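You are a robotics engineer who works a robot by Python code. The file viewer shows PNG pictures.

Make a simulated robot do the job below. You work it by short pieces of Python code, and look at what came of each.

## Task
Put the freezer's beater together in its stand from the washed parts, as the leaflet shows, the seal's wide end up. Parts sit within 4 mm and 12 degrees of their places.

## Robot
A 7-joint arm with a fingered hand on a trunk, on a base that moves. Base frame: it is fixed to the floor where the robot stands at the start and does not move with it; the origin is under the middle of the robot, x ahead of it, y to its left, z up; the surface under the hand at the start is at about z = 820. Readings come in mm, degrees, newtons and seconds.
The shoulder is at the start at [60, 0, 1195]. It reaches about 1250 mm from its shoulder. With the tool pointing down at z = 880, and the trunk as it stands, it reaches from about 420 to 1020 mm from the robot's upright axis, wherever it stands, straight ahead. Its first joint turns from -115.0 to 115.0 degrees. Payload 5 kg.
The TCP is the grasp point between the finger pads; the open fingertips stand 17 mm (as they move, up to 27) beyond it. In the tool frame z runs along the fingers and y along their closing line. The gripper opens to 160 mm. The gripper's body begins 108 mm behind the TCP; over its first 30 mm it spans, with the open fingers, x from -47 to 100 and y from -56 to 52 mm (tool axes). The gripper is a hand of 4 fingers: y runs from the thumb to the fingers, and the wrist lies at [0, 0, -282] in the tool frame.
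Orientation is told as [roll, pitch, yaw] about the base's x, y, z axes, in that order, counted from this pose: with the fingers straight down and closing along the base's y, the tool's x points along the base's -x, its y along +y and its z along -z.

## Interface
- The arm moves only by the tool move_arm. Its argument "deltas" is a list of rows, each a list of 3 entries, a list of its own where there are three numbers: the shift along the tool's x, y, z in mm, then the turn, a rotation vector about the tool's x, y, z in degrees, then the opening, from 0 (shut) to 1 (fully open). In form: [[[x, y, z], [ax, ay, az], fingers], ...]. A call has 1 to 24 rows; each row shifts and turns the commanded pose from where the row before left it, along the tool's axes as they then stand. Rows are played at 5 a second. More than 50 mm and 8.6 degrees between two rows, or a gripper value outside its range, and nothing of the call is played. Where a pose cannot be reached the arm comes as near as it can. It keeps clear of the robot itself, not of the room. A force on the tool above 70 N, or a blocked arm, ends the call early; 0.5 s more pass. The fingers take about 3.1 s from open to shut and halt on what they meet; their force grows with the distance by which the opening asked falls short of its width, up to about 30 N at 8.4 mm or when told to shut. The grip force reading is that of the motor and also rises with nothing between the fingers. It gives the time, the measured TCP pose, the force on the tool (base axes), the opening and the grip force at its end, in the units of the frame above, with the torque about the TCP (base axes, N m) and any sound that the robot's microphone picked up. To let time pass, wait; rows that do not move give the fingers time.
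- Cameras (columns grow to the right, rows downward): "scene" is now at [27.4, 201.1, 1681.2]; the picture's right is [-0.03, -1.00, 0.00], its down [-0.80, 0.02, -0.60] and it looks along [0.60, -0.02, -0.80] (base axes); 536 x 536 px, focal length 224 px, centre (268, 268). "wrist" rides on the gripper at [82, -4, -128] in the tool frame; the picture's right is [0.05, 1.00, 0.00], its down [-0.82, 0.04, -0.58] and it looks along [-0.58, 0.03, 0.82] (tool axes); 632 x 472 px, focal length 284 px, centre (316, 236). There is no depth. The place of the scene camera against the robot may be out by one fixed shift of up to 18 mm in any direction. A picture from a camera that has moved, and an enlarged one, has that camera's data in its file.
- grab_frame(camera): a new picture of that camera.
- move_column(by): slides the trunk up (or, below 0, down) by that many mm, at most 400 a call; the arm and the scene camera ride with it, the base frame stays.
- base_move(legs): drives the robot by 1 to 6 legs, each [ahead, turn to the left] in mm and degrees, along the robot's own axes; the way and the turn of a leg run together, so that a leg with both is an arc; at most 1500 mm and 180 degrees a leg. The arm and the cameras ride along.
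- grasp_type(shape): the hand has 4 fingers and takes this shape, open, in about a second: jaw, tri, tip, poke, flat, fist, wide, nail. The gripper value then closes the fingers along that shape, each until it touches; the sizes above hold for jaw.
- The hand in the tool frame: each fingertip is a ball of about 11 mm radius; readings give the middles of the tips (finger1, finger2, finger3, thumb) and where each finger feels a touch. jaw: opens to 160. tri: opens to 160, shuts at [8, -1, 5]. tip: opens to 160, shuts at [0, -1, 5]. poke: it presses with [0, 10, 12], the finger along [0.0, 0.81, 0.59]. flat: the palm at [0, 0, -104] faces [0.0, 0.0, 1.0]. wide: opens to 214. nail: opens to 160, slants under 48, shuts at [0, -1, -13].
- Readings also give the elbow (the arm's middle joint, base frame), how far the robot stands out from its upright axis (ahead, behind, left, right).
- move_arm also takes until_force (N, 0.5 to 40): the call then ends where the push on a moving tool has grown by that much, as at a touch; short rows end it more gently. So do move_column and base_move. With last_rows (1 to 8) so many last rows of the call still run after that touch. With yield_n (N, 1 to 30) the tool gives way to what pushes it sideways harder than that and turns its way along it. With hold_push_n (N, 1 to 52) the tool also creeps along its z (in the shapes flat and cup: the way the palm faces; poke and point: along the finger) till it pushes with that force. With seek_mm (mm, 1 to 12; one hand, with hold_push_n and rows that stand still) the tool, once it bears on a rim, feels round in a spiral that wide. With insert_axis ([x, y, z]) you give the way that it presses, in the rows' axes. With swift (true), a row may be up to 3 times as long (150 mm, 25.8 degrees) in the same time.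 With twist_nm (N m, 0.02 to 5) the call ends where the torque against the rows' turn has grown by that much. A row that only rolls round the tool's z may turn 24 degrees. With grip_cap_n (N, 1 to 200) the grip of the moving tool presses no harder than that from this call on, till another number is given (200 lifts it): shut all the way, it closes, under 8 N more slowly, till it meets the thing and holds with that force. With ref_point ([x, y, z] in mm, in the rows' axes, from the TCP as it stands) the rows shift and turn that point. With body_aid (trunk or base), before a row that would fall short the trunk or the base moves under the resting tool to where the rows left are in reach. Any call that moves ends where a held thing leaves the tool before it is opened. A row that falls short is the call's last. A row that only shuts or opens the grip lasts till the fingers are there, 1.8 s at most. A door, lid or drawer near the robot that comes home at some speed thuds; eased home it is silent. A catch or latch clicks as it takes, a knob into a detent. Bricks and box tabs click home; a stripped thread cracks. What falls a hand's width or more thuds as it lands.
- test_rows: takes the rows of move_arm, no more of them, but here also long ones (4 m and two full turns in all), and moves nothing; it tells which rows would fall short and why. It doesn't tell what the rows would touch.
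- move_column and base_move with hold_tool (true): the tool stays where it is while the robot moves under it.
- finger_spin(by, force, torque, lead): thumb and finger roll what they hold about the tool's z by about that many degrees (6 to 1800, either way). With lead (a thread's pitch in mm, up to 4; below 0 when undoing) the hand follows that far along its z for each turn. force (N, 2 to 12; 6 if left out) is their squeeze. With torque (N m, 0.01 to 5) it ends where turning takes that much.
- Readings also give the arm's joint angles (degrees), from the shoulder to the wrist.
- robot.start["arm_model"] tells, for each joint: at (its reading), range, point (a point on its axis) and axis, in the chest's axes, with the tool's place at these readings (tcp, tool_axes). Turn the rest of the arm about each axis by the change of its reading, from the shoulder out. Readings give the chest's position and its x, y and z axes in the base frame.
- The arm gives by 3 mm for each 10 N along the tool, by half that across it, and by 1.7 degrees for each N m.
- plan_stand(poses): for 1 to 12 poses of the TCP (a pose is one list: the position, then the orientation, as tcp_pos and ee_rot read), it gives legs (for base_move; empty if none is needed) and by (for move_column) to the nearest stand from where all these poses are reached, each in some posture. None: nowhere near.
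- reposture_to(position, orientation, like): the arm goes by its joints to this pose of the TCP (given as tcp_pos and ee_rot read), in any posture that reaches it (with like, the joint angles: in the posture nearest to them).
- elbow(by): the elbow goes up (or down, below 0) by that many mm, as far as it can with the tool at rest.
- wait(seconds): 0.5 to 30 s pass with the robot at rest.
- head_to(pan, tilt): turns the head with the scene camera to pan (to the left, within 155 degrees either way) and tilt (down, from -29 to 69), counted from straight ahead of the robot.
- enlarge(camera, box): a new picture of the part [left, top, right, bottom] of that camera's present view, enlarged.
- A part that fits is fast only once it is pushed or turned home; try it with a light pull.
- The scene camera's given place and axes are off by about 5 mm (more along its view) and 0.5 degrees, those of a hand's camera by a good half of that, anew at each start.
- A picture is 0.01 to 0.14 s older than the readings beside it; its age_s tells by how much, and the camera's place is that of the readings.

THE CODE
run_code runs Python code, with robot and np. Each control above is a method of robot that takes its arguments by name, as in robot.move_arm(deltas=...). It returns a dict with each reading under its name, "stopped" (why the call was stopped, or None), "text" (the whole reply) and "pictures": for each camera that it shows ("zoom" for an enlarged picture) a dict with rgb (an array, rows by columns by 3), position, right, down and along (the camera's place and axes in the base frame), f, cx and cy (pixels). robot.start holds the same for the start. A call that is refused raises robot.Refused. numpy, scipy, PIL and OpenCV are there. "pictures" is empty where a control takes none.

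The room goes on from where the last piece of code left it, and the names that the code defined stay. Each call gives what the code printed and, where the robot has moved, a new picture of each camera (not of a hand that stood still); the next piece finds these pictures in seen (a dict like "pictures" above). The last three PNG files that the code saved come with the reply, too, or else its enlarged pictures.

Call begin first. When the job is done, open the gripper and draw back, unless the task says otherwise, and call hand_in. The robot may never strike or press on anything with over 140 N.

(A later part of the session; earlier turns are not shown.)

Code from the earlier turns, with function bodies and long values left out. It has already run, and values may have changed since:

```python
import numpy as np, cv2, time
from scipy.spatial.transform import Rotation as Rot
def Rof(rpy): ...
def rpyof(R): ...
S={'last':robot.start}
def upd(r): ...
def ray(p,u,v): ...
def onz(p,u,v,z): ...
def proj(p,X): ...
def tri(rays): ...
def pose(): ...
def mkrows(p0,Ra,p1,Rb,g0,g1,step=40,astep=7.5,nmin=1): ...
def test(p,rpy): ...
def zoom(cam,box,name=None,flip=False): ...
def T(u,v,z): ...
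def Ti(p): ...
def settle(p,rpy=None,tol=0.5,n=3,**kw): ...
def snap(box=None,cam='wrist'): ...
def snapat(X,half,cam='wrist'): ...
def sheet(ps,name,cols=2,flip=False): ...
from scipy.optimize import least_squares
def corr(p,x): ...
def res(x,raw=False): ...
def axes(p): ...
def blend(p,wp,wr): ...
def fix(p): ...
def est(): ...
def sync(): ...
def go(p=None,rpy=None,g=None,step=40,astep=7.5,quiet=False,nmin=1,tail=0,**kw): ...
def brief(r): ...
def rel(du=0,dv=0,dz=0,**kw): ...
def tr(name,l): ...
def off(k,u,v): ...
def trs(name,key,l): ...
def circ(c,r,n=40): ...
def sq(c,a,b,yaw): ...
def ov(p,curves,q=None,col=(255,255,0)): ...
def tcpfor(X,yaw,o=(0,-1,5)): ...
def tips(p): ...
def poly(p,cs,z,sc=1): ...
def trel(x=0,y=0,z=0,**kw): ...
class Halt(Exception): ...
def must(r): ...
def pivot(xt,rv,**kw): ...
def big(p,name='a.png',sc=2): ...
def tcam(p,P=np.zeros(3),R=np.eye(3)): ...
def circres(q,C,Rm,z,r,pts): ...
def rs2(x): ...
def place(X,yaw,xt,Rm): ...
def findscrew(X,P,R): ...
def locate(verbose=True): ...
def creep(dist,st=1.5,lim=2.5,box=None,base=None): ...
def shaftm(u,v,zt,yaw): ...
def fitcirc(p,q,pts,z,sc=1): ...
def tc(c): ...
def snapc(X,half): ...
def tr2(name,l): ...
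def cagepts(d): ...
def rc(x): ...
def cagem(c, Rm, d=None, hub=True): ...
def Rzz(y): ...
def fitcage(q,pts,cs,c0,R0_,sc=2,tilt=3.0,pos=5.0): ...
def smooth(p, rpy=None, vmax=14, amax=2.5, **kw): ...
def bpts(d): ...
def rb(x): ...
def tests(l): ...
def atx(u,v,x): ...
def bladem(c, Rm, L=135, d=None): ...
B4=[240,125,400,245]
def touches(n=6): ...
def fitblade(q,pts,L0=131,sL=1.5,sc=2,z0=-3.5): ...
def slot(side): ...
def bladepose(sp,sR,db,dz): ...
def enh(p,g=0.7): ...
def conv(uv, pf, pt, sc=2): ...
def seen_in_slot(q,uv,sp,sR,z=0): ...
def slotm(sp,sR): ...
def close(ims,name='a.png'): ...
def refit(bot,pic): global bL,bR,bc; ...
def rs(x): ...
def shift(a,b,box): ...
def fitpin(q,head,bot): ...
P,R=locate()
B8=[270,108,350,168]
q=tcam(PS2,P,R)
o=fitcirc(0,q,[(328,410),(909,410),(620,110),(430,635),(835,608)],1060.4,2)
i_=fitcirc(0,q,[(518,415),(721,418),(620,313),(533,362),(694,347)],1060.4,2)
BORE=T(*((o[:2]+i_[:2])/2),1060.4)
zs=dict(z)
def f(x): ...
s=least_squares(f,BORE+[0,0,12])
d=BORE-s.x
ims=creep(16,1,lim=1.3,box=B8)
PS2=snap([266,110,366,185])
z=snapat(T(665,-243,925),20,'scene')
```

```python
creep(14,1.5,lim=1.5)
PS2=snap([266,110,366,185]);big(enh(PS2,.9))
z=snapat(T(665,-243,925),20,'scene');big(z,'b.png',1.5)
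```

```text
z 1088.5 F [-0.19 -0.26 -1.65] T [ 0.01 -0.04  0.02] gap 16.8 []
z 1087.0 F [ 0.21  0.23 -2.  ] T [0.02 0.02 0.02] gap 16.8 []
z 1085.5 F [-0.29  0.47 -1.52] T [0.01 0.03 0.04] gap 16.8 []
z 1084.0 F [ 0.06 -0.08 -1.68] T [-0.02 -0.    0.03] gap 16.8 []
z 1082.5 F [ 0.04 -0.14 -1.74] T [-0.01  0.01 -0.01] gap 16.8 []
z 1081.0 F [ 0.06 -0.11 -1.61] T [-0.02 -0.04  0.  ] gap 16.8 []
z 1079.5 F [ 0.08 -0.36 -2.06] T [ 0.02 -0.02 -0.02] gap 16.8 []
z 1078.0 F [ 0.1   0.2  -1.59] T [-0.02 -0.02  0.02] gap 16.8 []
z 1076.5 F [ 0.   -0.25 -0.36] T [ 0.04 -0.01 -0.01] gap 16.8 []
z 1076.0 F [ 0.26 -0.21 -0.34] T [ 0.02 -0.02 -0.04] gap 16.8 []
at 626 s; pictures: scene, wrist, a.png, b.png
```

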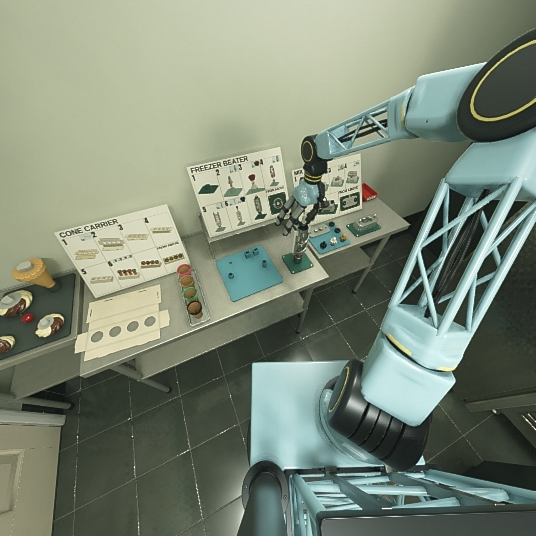

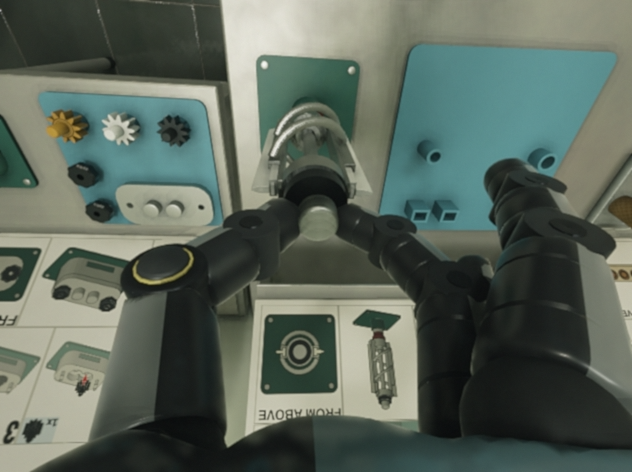

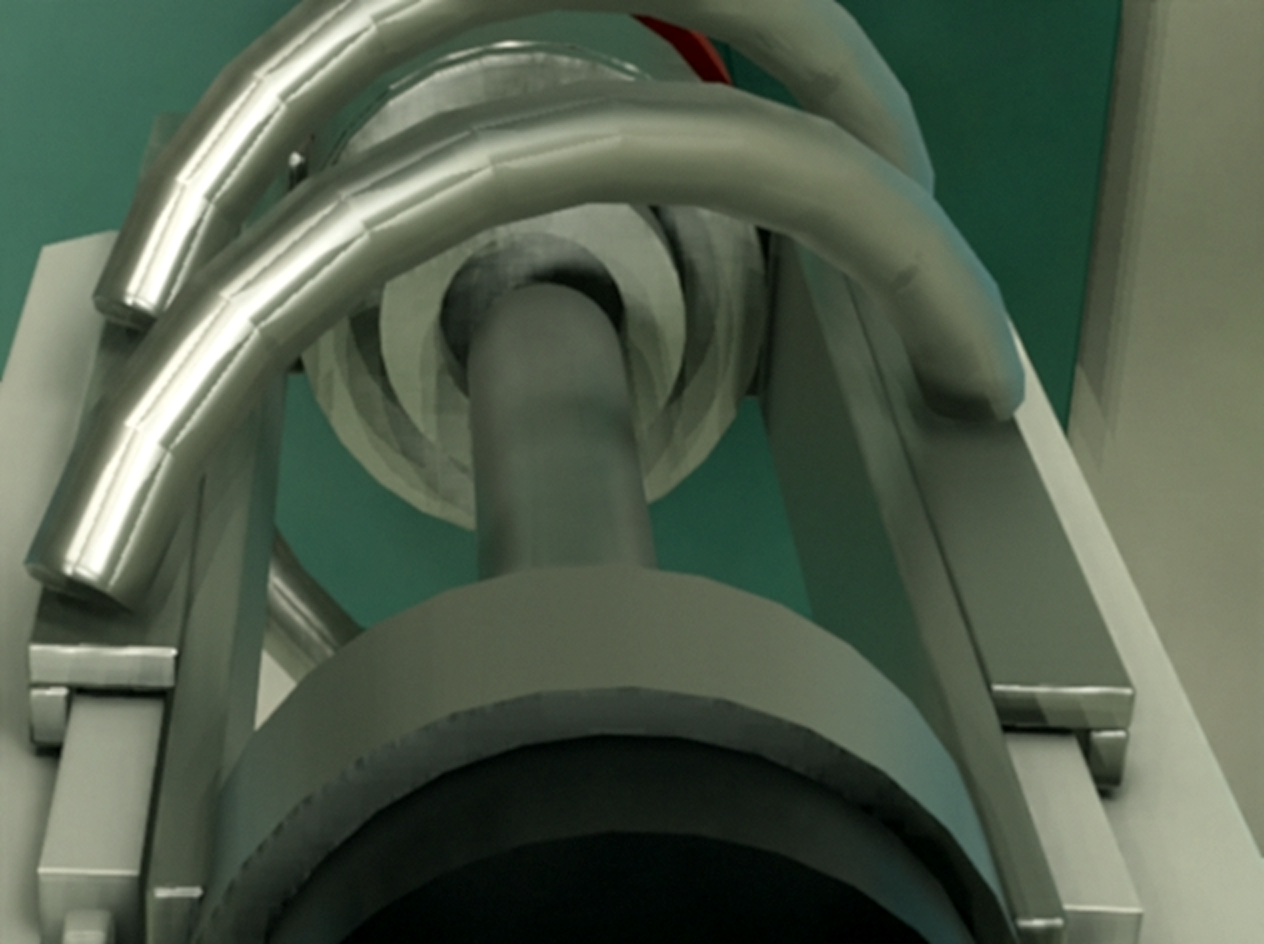

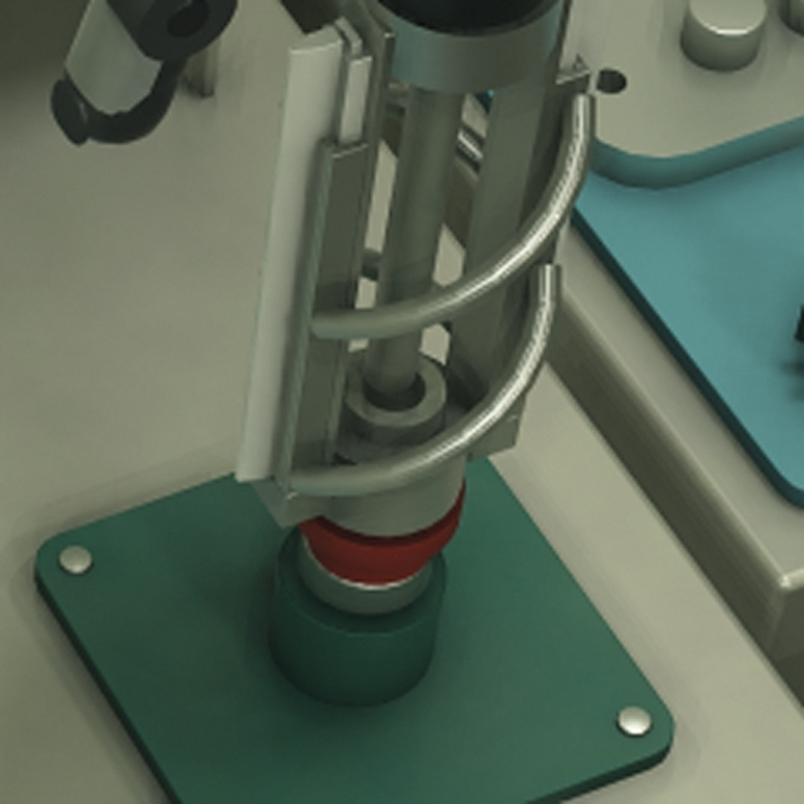

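```python
must(rel(dz=3,tail=1))
must(pivot([0.3,0,28],[0.5,0.9,0],tail=3))
B9=[286,120,336,157]
ims=[snap(B9)]
ims+=creep(4,1,lim=1.5,box=B9)
sheet([enh(i,.9) for i in [ims[0],ims[-1]]],'a.png')
z=snapat(T(665,-243,925),20,'scene');big(z,'b.png',1.5)
```

```text
t 626.5 uvz [ 667.09 -241.45 1079.5 ] cmd [ 666.12 -244.28 1079.  ] rot [2.5, -0.2, 23.1] F [-0.34 -0.29 -2.1 ] T [-0.02, -0.04, 0.02] gap 16.8 gf 15.5 stop None {'touch': [None, [0.7, 10.7, 6.7], None, [1.9, -10.1, 3.9]]}
t 627.3 uvz [ 667.2  -241.71 1079.8 ] cmd [ 666.56 -244.03 1079.  ] rot [2.1, 0.5, 23.1] F [-0.02  0.12 -1.87] T [0.01, 0.03, 0.0] gap 16.8 gf 16.2 stop None {'touch': [None, [1.4, 10.7, 5.7], None, [2.3, -10.8, 3.9]]}
z 1078.0 F [ 0.22  0.3  -1.51] T [ 0.   -0.02 -0.02] gap 16.8 []
z 1077.0 F [ 0.37 -0.08 -1.34] T [-0.01 -0.01 -0.04] gap 16.8 []
z 1076.0 F [ 0.1   0.24 -0.08] T [-0.01 -0.04  0.01] gap 16.8 []
touch
at 631 s; pictures: scene, wrist, a.png, b.png
```

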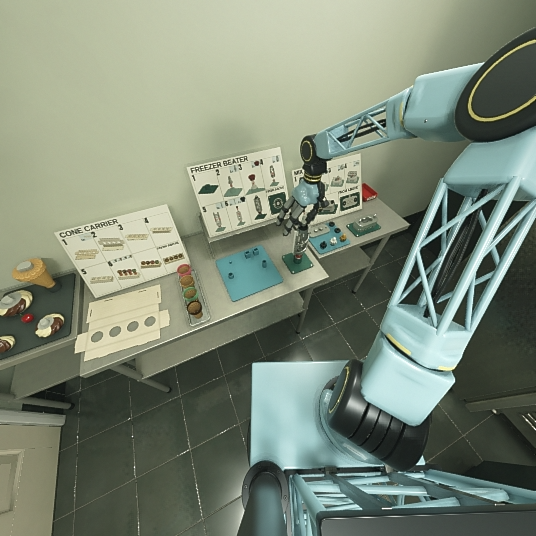

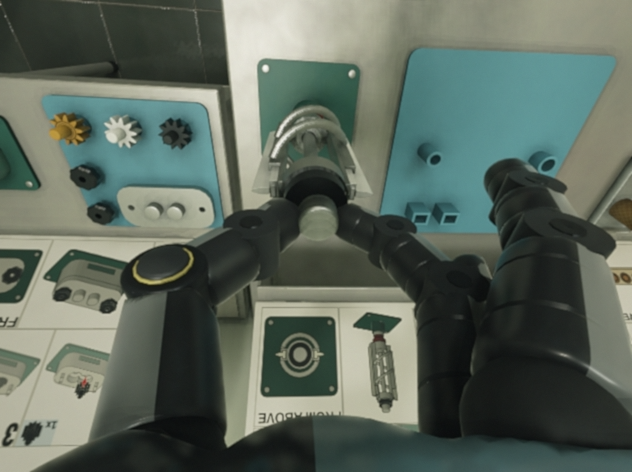

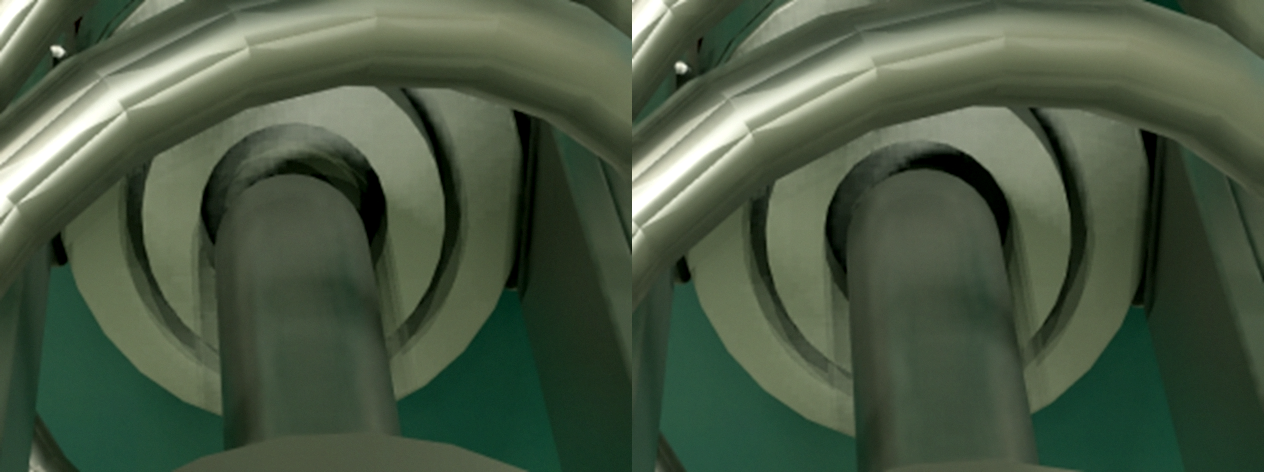

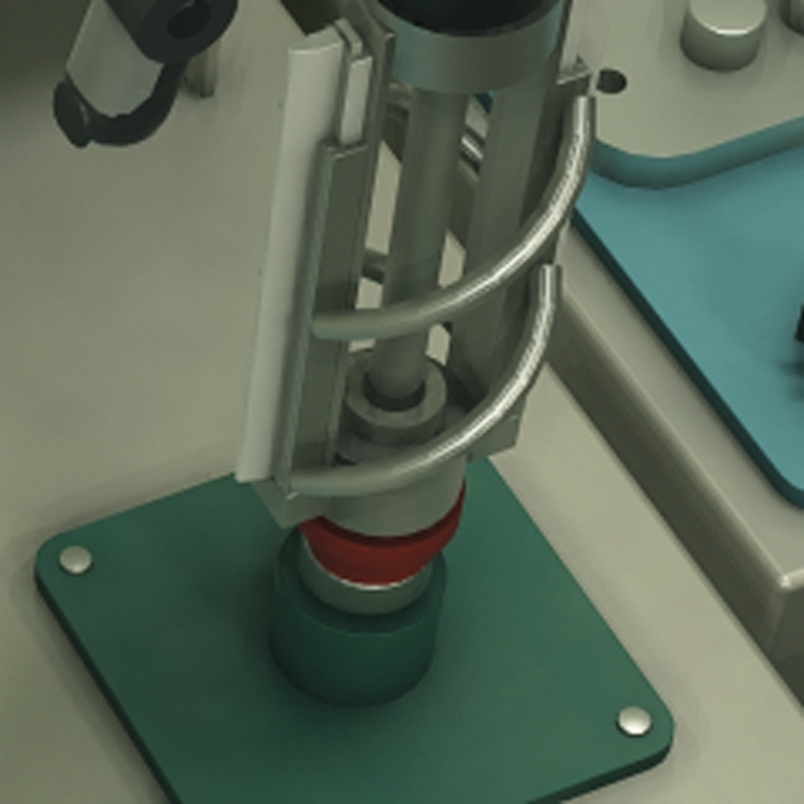

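```python
must(rel(dz=0.7,tail=1))
go(g=0.22,tail=4)
must(rel(dz=30,step=6))
must(go(T(600,-243,1120),[0,0,23],g=0.6,step=15,tail=2))
must(go(T(540,-243,1010),[0,-45,23],step=20,astep=5,tail=4,until_force=5))
F1=snapc(T(665,-243,965),130);big(enh(F1,.9)[::-1,::-1])
z=snapat(T(665,-243,960),35,'scene');big(z,'b.png',1.5)
```

```text
t 631.5 uvz [ 666.12 -241.69 1077.4 ] cmd [ 666.56 -244.03 1076.7 ] rot [2.2, 0.5, 23.1] F [ 0.09 -0.8   0.1 ] T [0.05, 0.02, -0.01] gap 16.8 gf 15.9 stop None {'touch': [None, [1.5, 10.5, 7.1], None, [2.1, -10.5, 4.7]]}
t 633.7 uvz [ 666.08 -241.78 1077.3 ] cmd [ 666.56 -244.03 1076.7 ] rot [2.1, 0.5, 23.1] F [0.07 0.02 0.13] T [0.02, 0.0, 0.01] gap 37.0 gf 0.0 stop None {}
t 635.2 uvz [ 667.14 -241.58 1107.3 ] cmd [ 666.56 -244.03 1106.7 ] rot [2.1, 0.5, 23.1] F [-0.2  0.3  0.7] T [-0.04, -0.02, 0.01] gap 37.0 gf 0.1 stop None {}
t 636.8 uvz [ 599.06 -242.01 1118.7 ] cmd [ 600. -243. 1120.] rot [-0.2, -0.1, 23.1] F [-0.36  0.11 -0.33] T [0.0, -0.02, -0.01] gap 94.0 gf 0.1 stop None {}
t 642.9 uvz [ 541.93 -242.75 1010.3 ] cmd [ 540. -243. 1010.] rot [-0.5, -44.8, 23.3] F [-0.29 -0.19  0.18] T [0.02, -0.01, 0.03] gap 94.0 gf 0.1 stop None {}
at 643 s; pictures: scene, wrist, a.png, b.png
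```

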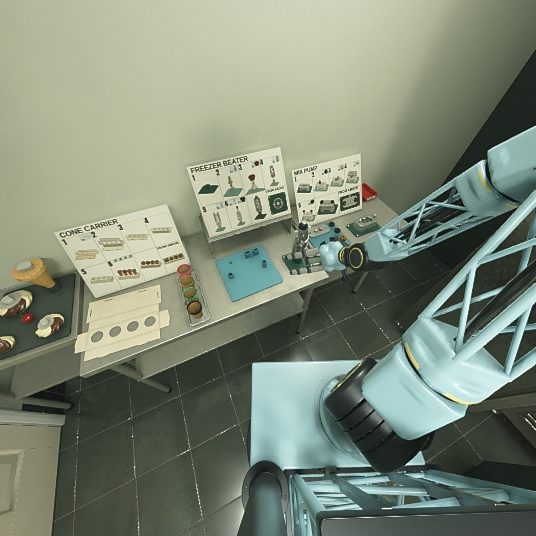

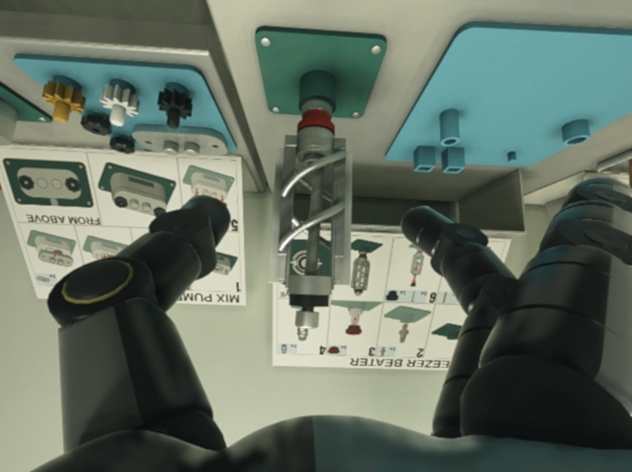

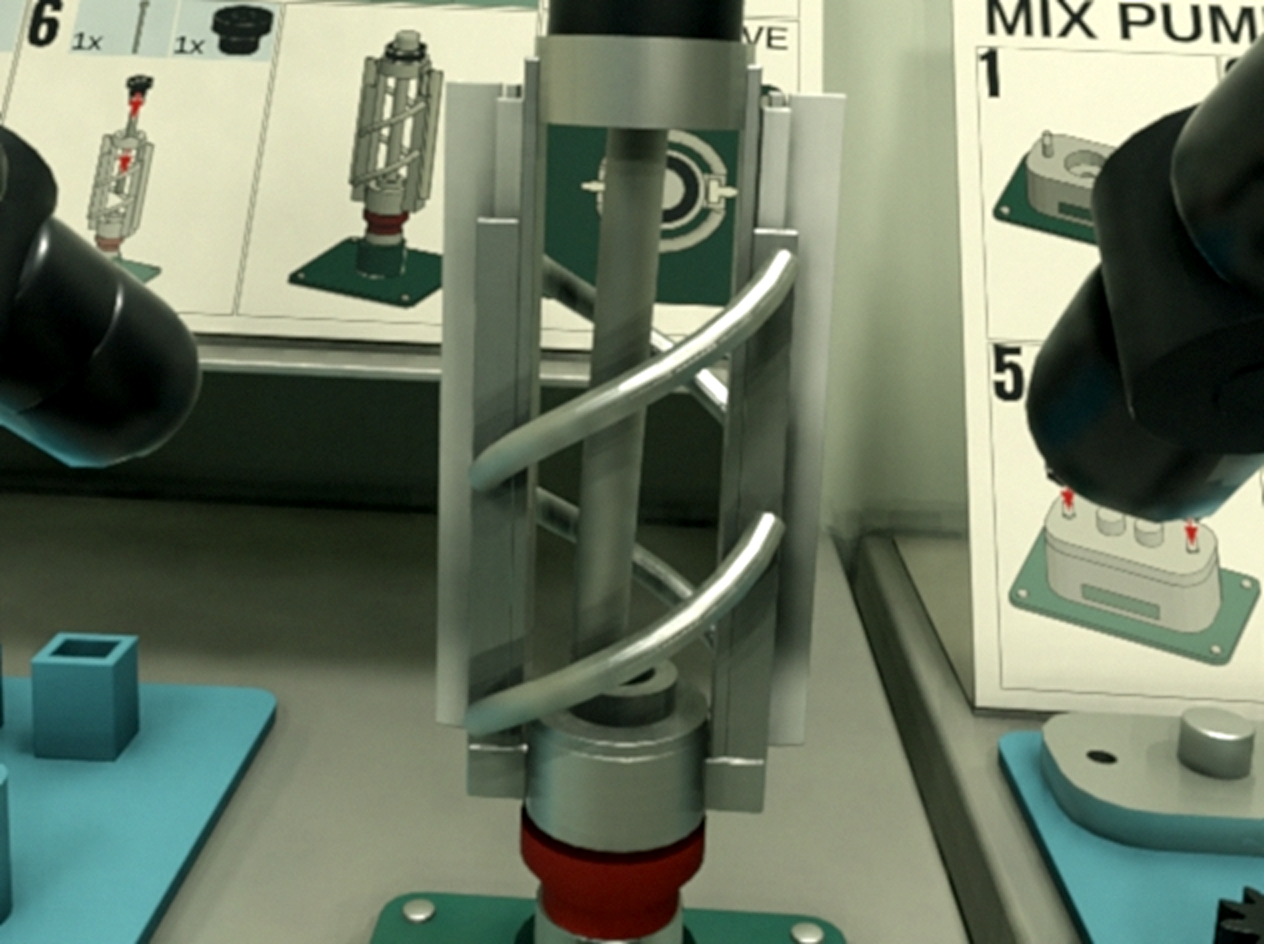

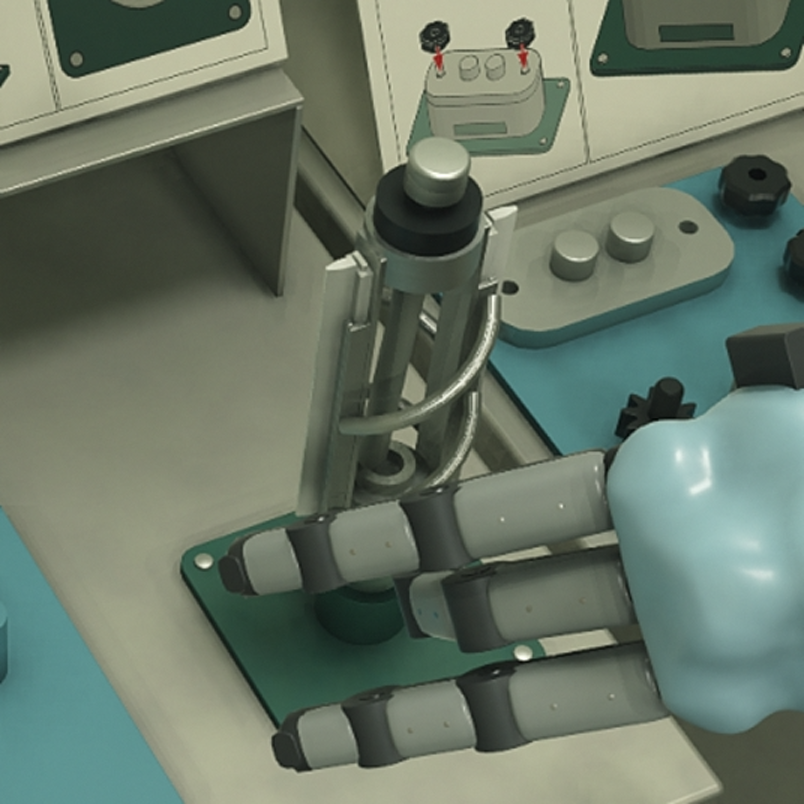

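```python
a=snapc(T(665,-243,1063),45);b=snapc(T(665,-243,918),45)
sheet([enh(a,.8),enh(b,.8)],'a.png',2,flip=True)
must(go(T(560,-243,1040),[0,-25,23],step=20,astep=5))
must(go(T(600,-243,1120),[0,0,23],step=20,astep=5))
must(go(T(665,-244,1110),[0,0,23],g=0.25,step=15,tail=4))
P,R=locate()
PS=snap([256,105,376,225]);PS['cp'],PS['cR']=P,R;big(enh(PS,.8),'b.png')
```

```text
t 644.3 uvz [ 558.75 -243.04 1038.8 ] cmd [ 560. -243. 1040.] rot [-0.2, -25.1, 23.3] F [0.49 0.12 0.2 ] T [-0.03, 0.01, -0.01] gap 94.0 gf 0.1 stop None {}
t 645.8 uvz [ 599.35 -242.35 1119.2 ] cmd [ 600. -243. 1120.] rot [-0.2, 0.2, 23.2] F [ 0.18 -0.08  0.1 ] T [-0.01, 0.0, -0.02] gap 94.0 gf 0.0 stop None {}
t 647.8 uvz [ 666.45 -241.93 1109.  ] cmd [ 665. -244. 1110.] rot [-0.3, 0.1, 23.3] F [0.19 0.09 0.15] T [0.0, 0.01, 0.01] gap 39.3 gf 0.1 stop None {}
locate n 2 d uvz [ 0.08 -0.35 -0.55] rot [-0.04 -0.01  0.17] res [ 0.27  0.83 -0.33 -0.88]
at 648 s; pictures: scene, wrist, a.png, b.png
```

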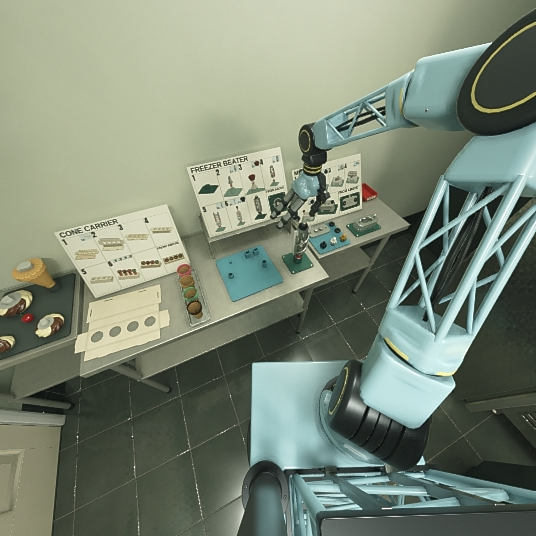

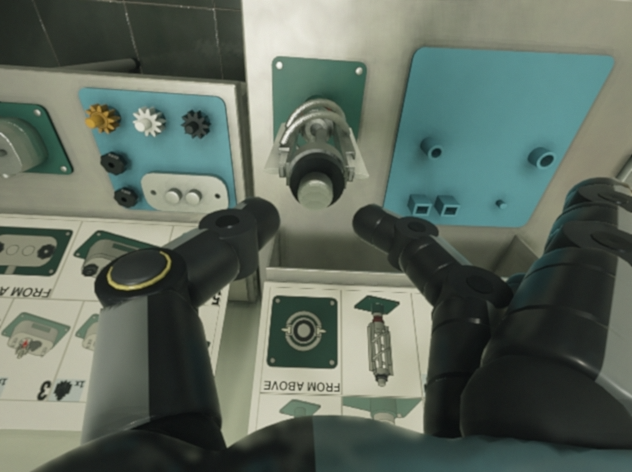

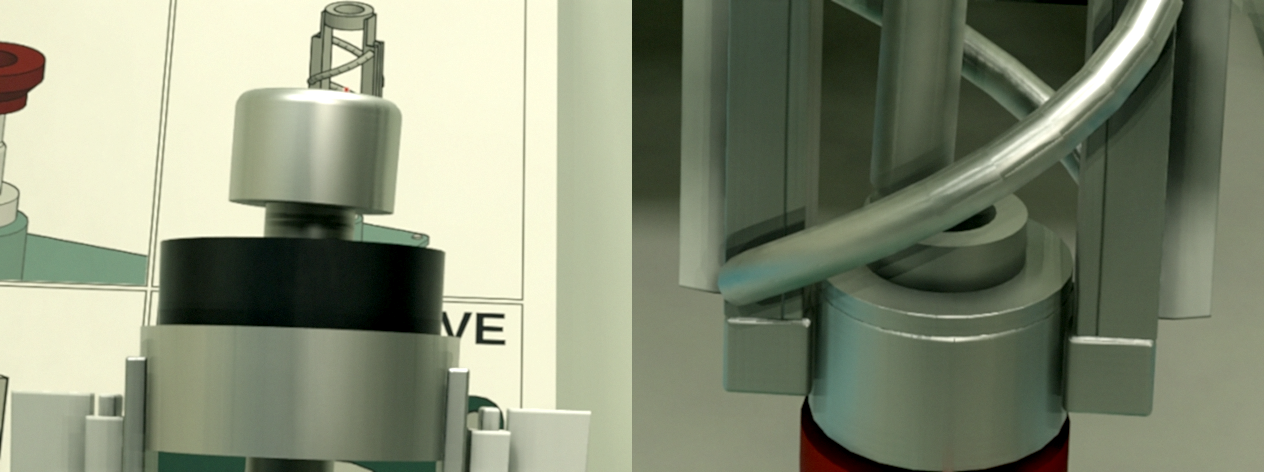

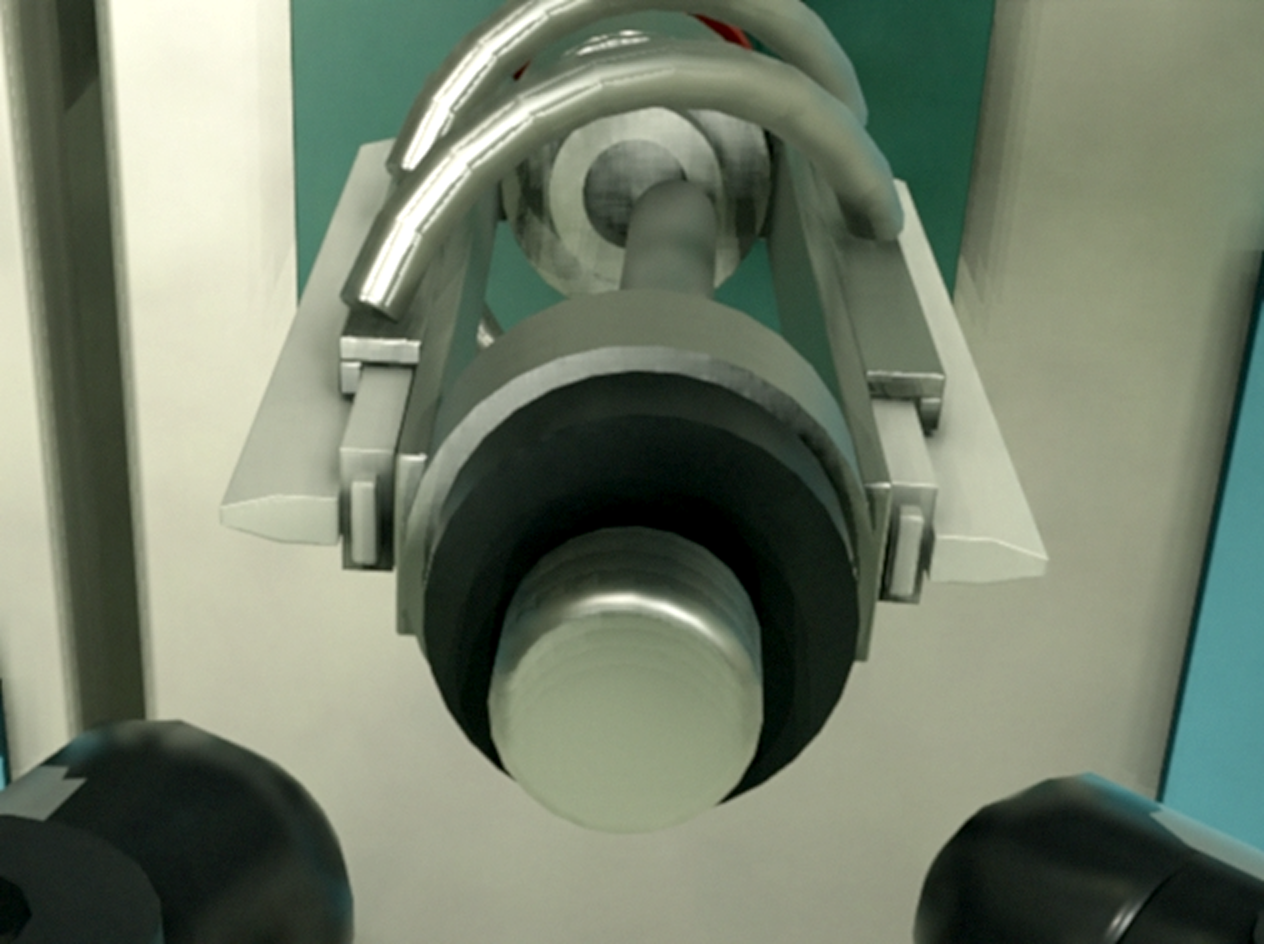

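```python
q=tc(PS)
for z_ in(1076,1078,1080): print(z_,fitcirc(0,q,[(490,712),(763,705),(627,832),(525,793),(730,795)],z_,2))
print('lower edge',fitcirc(0,q,[(632,527),(535,570),(730,572)],1064.7,2))
print('cup',fitcirc(0,q,[(584,190),(634,140),(684,180),(622,246)],920,2),'tip',fitcirc(0,q,[(675,180),(630,222),(717,222),(645,192),(705,193)],922,2))
h=fitcirc(0,q,[(490,712),(763,705),(627,832),(525,793),(730,795)],1077.8,2)
ph=T(h[0],h[1],1079.7);dP=P-S['cp']
Rp=Rof([0,0,23])@Rot.from_rotvec([-4.0,0,0],degrees=True).as_matrix()
PIN2=np.array([-0.8,0.9,5])
must(go(ph+[0,0,15]-Rp@PIN2-dP,Rp,step=8))
must(go(ph+[0,0,-4.8]-Rp@PIN2-dP,Rp,step=5,until_force=3,tail=3))
PS=snap(B4);big(enh(PS,.9))
```

```text
1076 [ 664.97 -244.83   11.23]
1078 [ 663.94 -244.9    11.1 ]
1080 [ 662.91 -244.97   10.96]
lower edge [ 663.93 -244.5    10.57]
cup [ 664.59 -243.29    7.16] tip [ 667.88 -237.68    6.06]
t 648.7 uvz [ 664.12 -244.1  1100.7 ] cmd [ 663.16 -245.79 1100.17] rot [3.9, -0.2, 23.3] F [0.39 0.16 0.3 ] T [0.02, -0.02, 0.03] gap 39.3 gf 0.0 stop None {}
t 650.3 uvz [ 662.49 -244.6  1079.1 ] cmd [ 663.16 -245.79 1080.37] rot [3.9, -0.2, 23.3] F [ 0.11 -0.1  -0.14] T [-0.01, 0.03, 0.0] gap 39.3 gf 0.1 stop None {}
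at 650 s; pictures: scene, wrist, a.png
```

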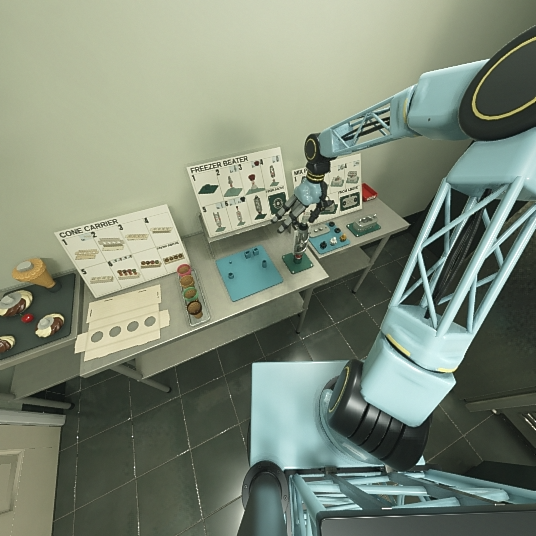

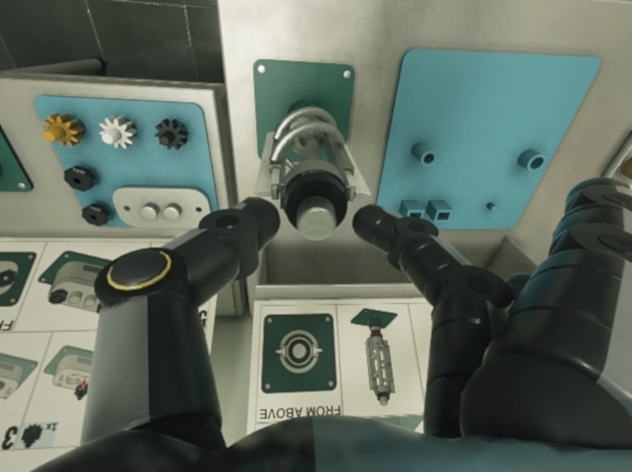

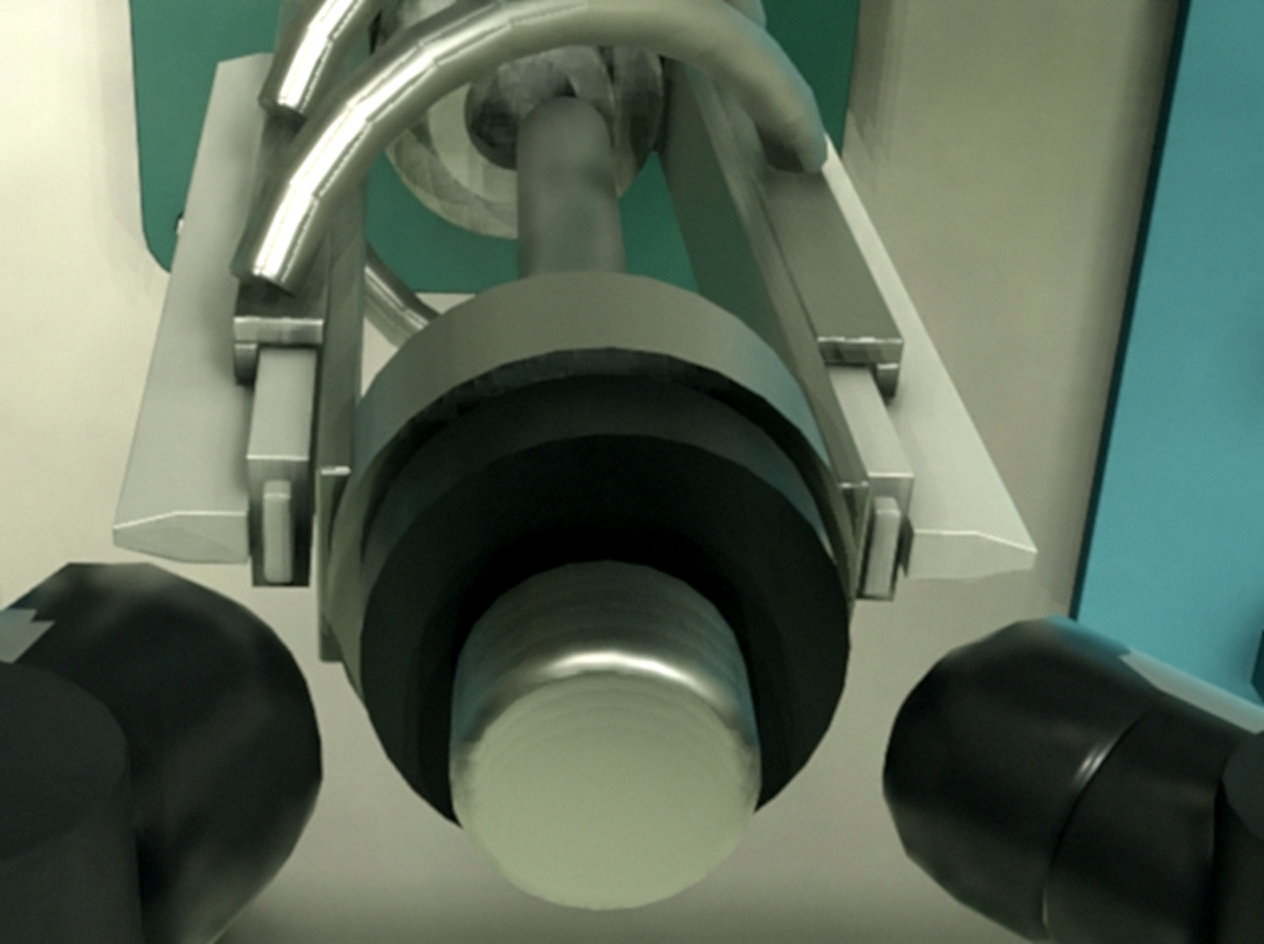

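```python
must(trel(0,-0.6,0,tail=1))
go(g=0.17,tail=2)
r=go(g=0,tail=6,grip_cap_n=10)
ims=[snap(B9)]
must(rel(dz=2.5,tail=4));ims.append(snap(B9))
sheet([enh(i,.9) for i in ims],'a.png')
big(enh(snap(B4),.9),'b.png',1.5)
```

```text
t 650.9 uvz [ 663.19 -245.01 1080.8 ] cmd [ 663.16 -246.38 1080.33] rot [3.9, -0.2, 23.3] F [ 0.3  -0.56 -0.4 ] T [0.03, -0.01, -0.01] gap 39.3 gf 0.1 stop None {}
t 652.6 uvz [ 663.   -244.93 1080.7 ] cmd [ 663.16 -246.38 1080.33] rot [3.9, -0.2, 23.3] F [-0.22  0.02  0.06] T [0.0, -0.01, -0.04] gap 26.2 gf 0.0 stop None {}
t 654.8 uvz [ 663.9  -244.87 1079.2 ] cmd [ 663.16 -246.38 1080.33] rot [3.9, -0.2, 23.3] F [-0.16  0.03  0.18] T [-0.06, 0.02, -0.02] gap 17.3 gf 9.6 stop None {'touch': [None, [1.0, 11.5, 5.9], None, [1.4, -11.7, 4.1]]}
t 655.9 uvz [ 662.57 -244.42 1082.6 ] cmd [ 663.16 -246.38 1082.83] rot [3.9, -0.2, 23.3] F [0.07 0.07 0.04] T [-0.02, -0.01, 0.01] gap 17.3 gf 10.4 stop None {'touch': [None, [0.8, 11.3, 5.4], None, [1.3, -10.3, 3.7]]}
at 656 s; pictures: scene, wrist, a.png, b.png
```

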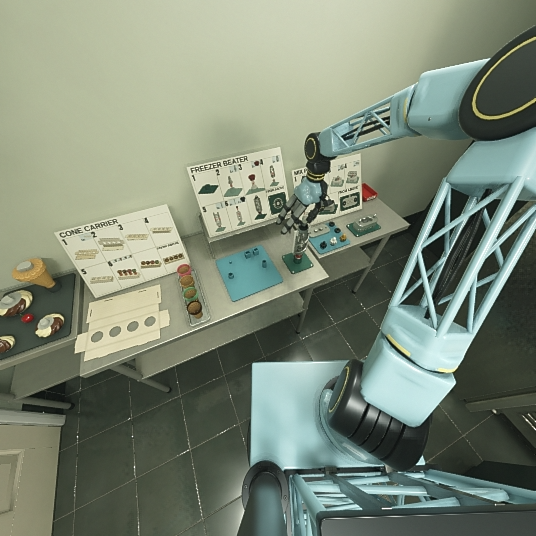

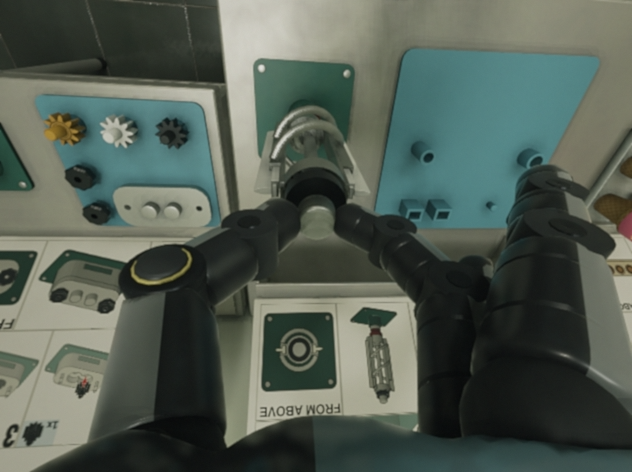

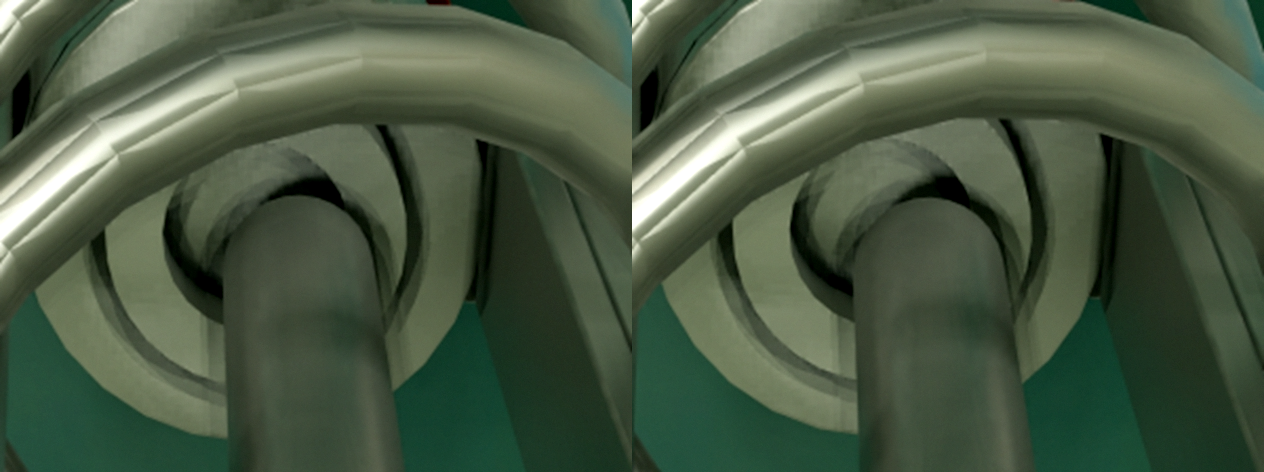

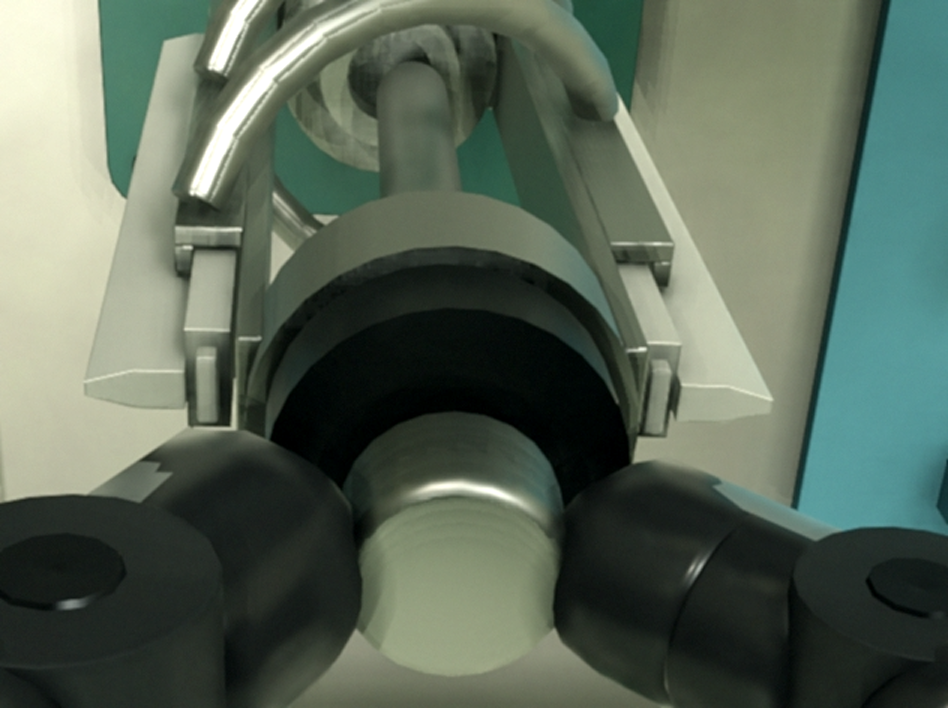

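```python
print(S)
r=robot.wait(seconds=0.6)
print(r['text'])
snap(B9)
```

```text
{'last': {'stopped': None, 'text': "t: 655.9\ntcp_pos: [705.4, 33.9, 1082.6]\nee_rot: [3.9, -0.2, 23.3]\ncontact_force: [-0.3, 0.0, -1.8]\nmean force: [0.04, 0.09, 0.04]\nft_torque: [-0.02, -0.01, 0.01]\nfinger_gap: 17.3\ngrip_force: 10.4\nshape: tip\nfingertips: [[30.4, 108.2, -2.0], [0.5, 19.2, 5.8], [-29.7, 99.4, 3.1], [-0.3, -20.5, 4.1]]\ntouch: [-, [0.8, 11.3, 5.4], -, [1.3, -10.3, 3.7]]\njoint angles: [31.4, 34.4, 44.7, 101.5, -23.9, 56.0, -91.1]\nelbow: [337.3, -134.3, 1589.5]\njoints allow a turn about the tool's z of: [330.0, -110.0]\ntrunk travel left (down, up): [-550.0, 440.0]\nrobot x, y, heading: [1.1, -1.2, -0.0]\nstands out: [778.0, 310.0, 350.0, 350.0]\nchest position: [0.1, 0.4, 1194.9]\nchest axes: [[1.0, 0.0, -0.0001], [0.0, 1.0, 0.0], [0.0001, 0.0, 1.0]]\nhead pan, tilt: [-1.6, 52.8]", 't': 655.9, 'tcp_pos': [705.4, 33.9, 1082.6], 'ee_rot': [3.9, -0.2, 23.3], 'contact_force': [-0.3, 0.0, -1.8], 'mean force': [0.04, 0.09, 0.04], 'ft_torque': [-0.02, -0.01, 0.01], 'finger_gap': 17.3, 'grip_force': 10.4, 'shape': 'tip', 'fingertips': [[30.4, 108.2, -2.0], [0.5, 19.2, 5.8], [-29.7, 99.4, 3.1], [-0.3, -20.5, 4.1]], 'touch': [None, [0.8, 11.3, 5.4], None, [1.3, -10.3, 3.7]], 'joint angles': [31.4, 34.4, 44.7, 101.5, -23.9, 56.0, -91.1], 'elbow': [337.3, -134.3, 1589.5], "joints allow a turn about the tool's z of": [330.0, -110.0], 'trunk travel left (down, up)': [-550.0, 440.0], 'robot x, y, heading': [1.1, -1.2, -0.0], 'stands out': [778.0, 310.0, 350.0, 350.0], 'chest position': [0.1, 0.4, 1194.9], 'chest axes': [[1.0, 0.0, -0.0001], [0.0, 1.0, 0.0], [0.0001, 0.0, 1.0]], 'head pan, tilt': [-1.6, 52.8], 'pictures': {}}, 'g': 0, 'cp': array([ 706.72,   32.32, 1082.83]), 'cR':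 array([[-0.92, -0.39, -0.03],
       [-0.39,  0.92,  0.06],
       [ 0.  ,  0.07, -1.  ]])}
t: 656.5
tcp_pos: [705.5, 33.9, 1082.6]
ee_rot: [3.9, -0.2, 23.3]
contact_force: [-0.5, -1.0, -1.7]
mean force: [-0.35, 0.13, -1.82]
ft_torque: [0.02, 0.02, 0.02]
finger_gap: 17.3
grip_force: 10.1
shape: tip
fingertips: [[30.4, 108.2, -2.0], [0.5, 19.2, 5.8], [-29.7, 99.4, 3.1], [-0.3, -20.5, 4.1]]
touch: [-, [0.5, 10.6, 6.0], -, [0.8, -11.0, 3.5]]
joint angles: [31.4, 34.4, 44.7, 101.5, -23.9, 56.0, -91.1]
elbow: [337.3, -134.3, 1589.5]
trunk travel left (down, up): [-550.0, 440.0]
robot x, y, heading: [1.1, -1.2, -0.0]
stands out: [778.0, 310.0, 350.0, 350.0]
chest position: [0.2, 0.4, 1194.9]
chest axes: [[1.0, 0.0, -0.0002], [0.0, 1.0, 0.0], [0.0002, 0.0, 1.0]]
head pan, tilt: [-1.6, 52.8]
at 657 s; pictures: scene, wrist, 1147_zoom.png
```

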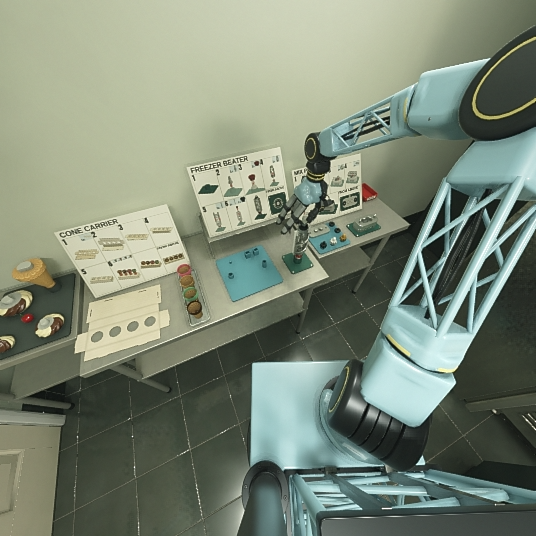

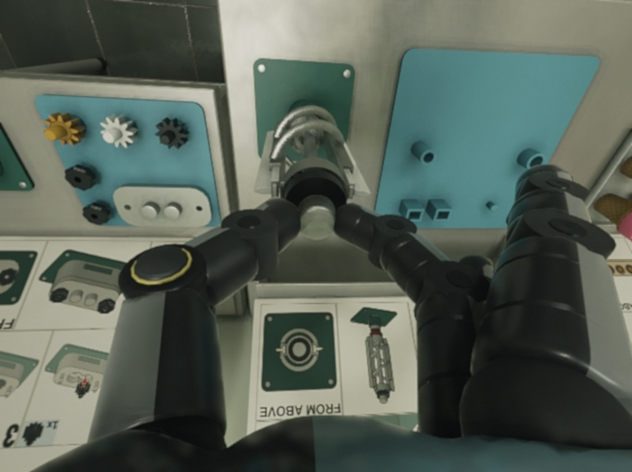

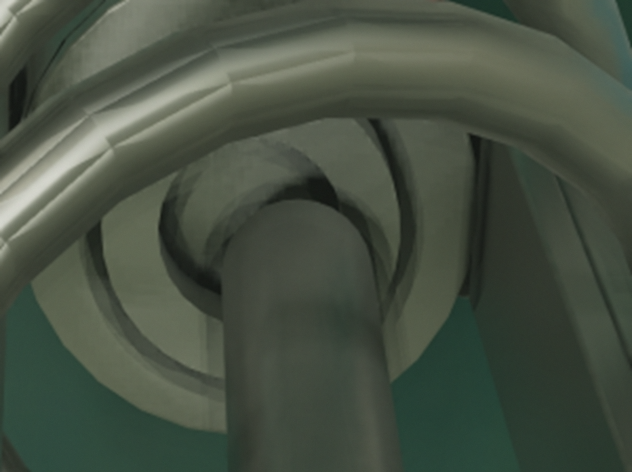

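```python
must(rel(dz=1.5,tail=3))
a=snap(B9)
r=must(pivot([0.3,0,28],[1.7,1.3,0],tail=4))
b=snap(B9)
print(r['mean force'],r['ft_torque'],r['finger_gap'])
sheet([a,b],'s1.png',2,False) if False else None
```

```text
t 657.4 uvz [ 663.27 -244.82 1084.5 ] cmd [ 663.16 -246.38 1084.33] rot [3.9, -0.2, 23.3] F [ 0.02 -0.16 -2.01] T [0.0, 0.03, -0.01] gap 17.3 gf 10.2 stop None {'touch': [None, [1.5, 11.5, 6.4], None, [1.4, -11.5, 4.0]]}
t 658.5 uvz [ 663.52 -244.49 1084.7 ] cmd [ 663.8  -245.55 1084.36] rot [2.3, 1.2, 23.2] F [-0.05 -0.13 -1.62] T [0.0, 0.01, -0.01] gap 17.3 gf 9.8 stop None {'touch': [None, [1.5, 11.1, 5.5], None, [1.2, -10.5, 4.6]]}
[0.01, -0.14, -1.62] [0.0, 0.01, -0.01] 17.3
at 659 s; pictures: scene, wrist, 1150_zoom.png, 1152_zoom.png
```

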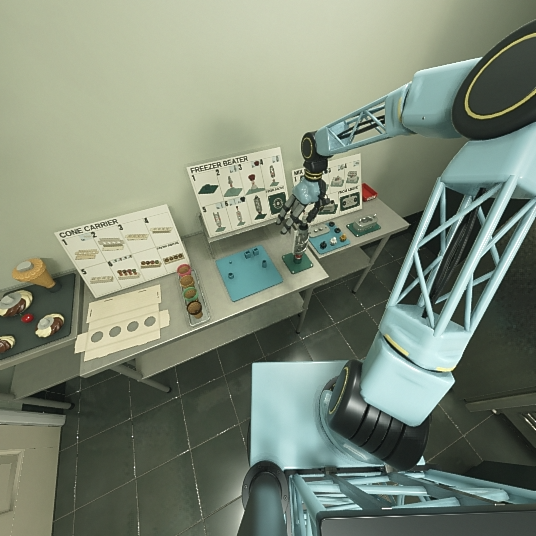

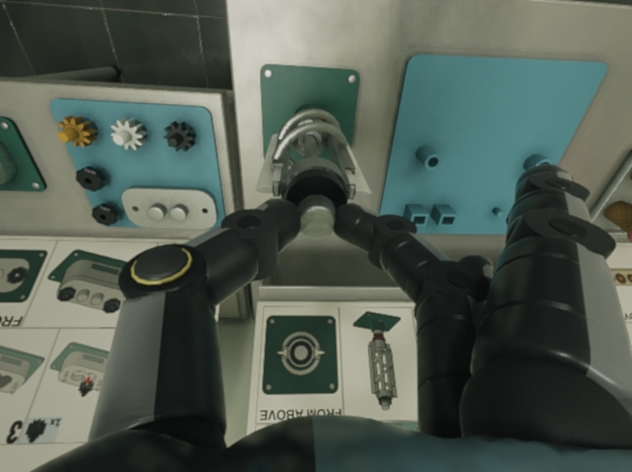

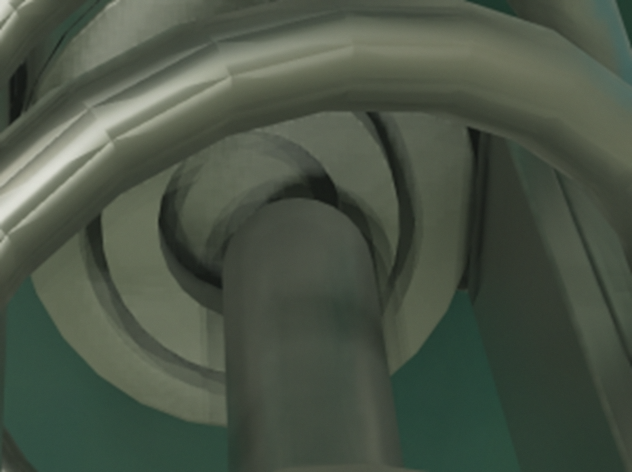

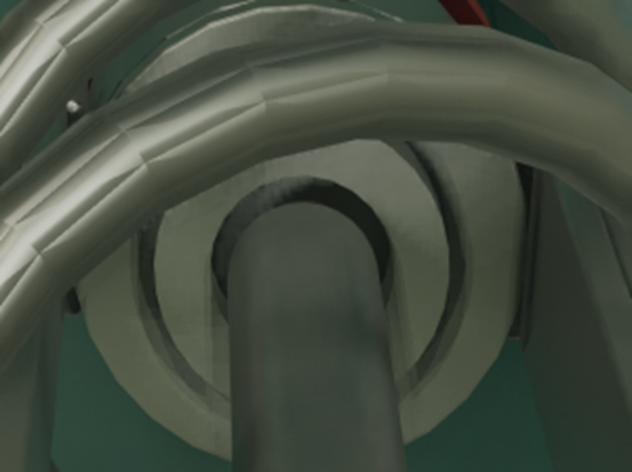

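```python
ims=creep(6,1,lim=1.5,box=B9)
sheet(ims,'s1.png',3,False)
```

```text
z 1083.4 F [ 0.54 -0.15 -1.54] T [ 0.02  0.02 -0.01] gap 17.3 []
z 1082.4 F [ 0.15  0.12 -1.39] T [-0.   -0.01  0.  ] gap 17.3 []
z 1081.4 F [ 0.12  0.39 -1.38] T [ 0.02 -0.01 -0.02] gap 17.3 []
z 1080.4 F [ 0.01  0.06 -1.67] T [-0.02 -0.03 -0.03] gap 17.3 []
z 1079.4 F [-0.3  -0.21 -1.91] T [ 0.02 -0.02  0.01] gap 17.3 []
z 1078.4 F [ 0.33  0.23 -1.46] T [-0.01  0.01 -0.02] gap 17.3 []
at 664 s; pictures: scene, wrist, s1.png
```

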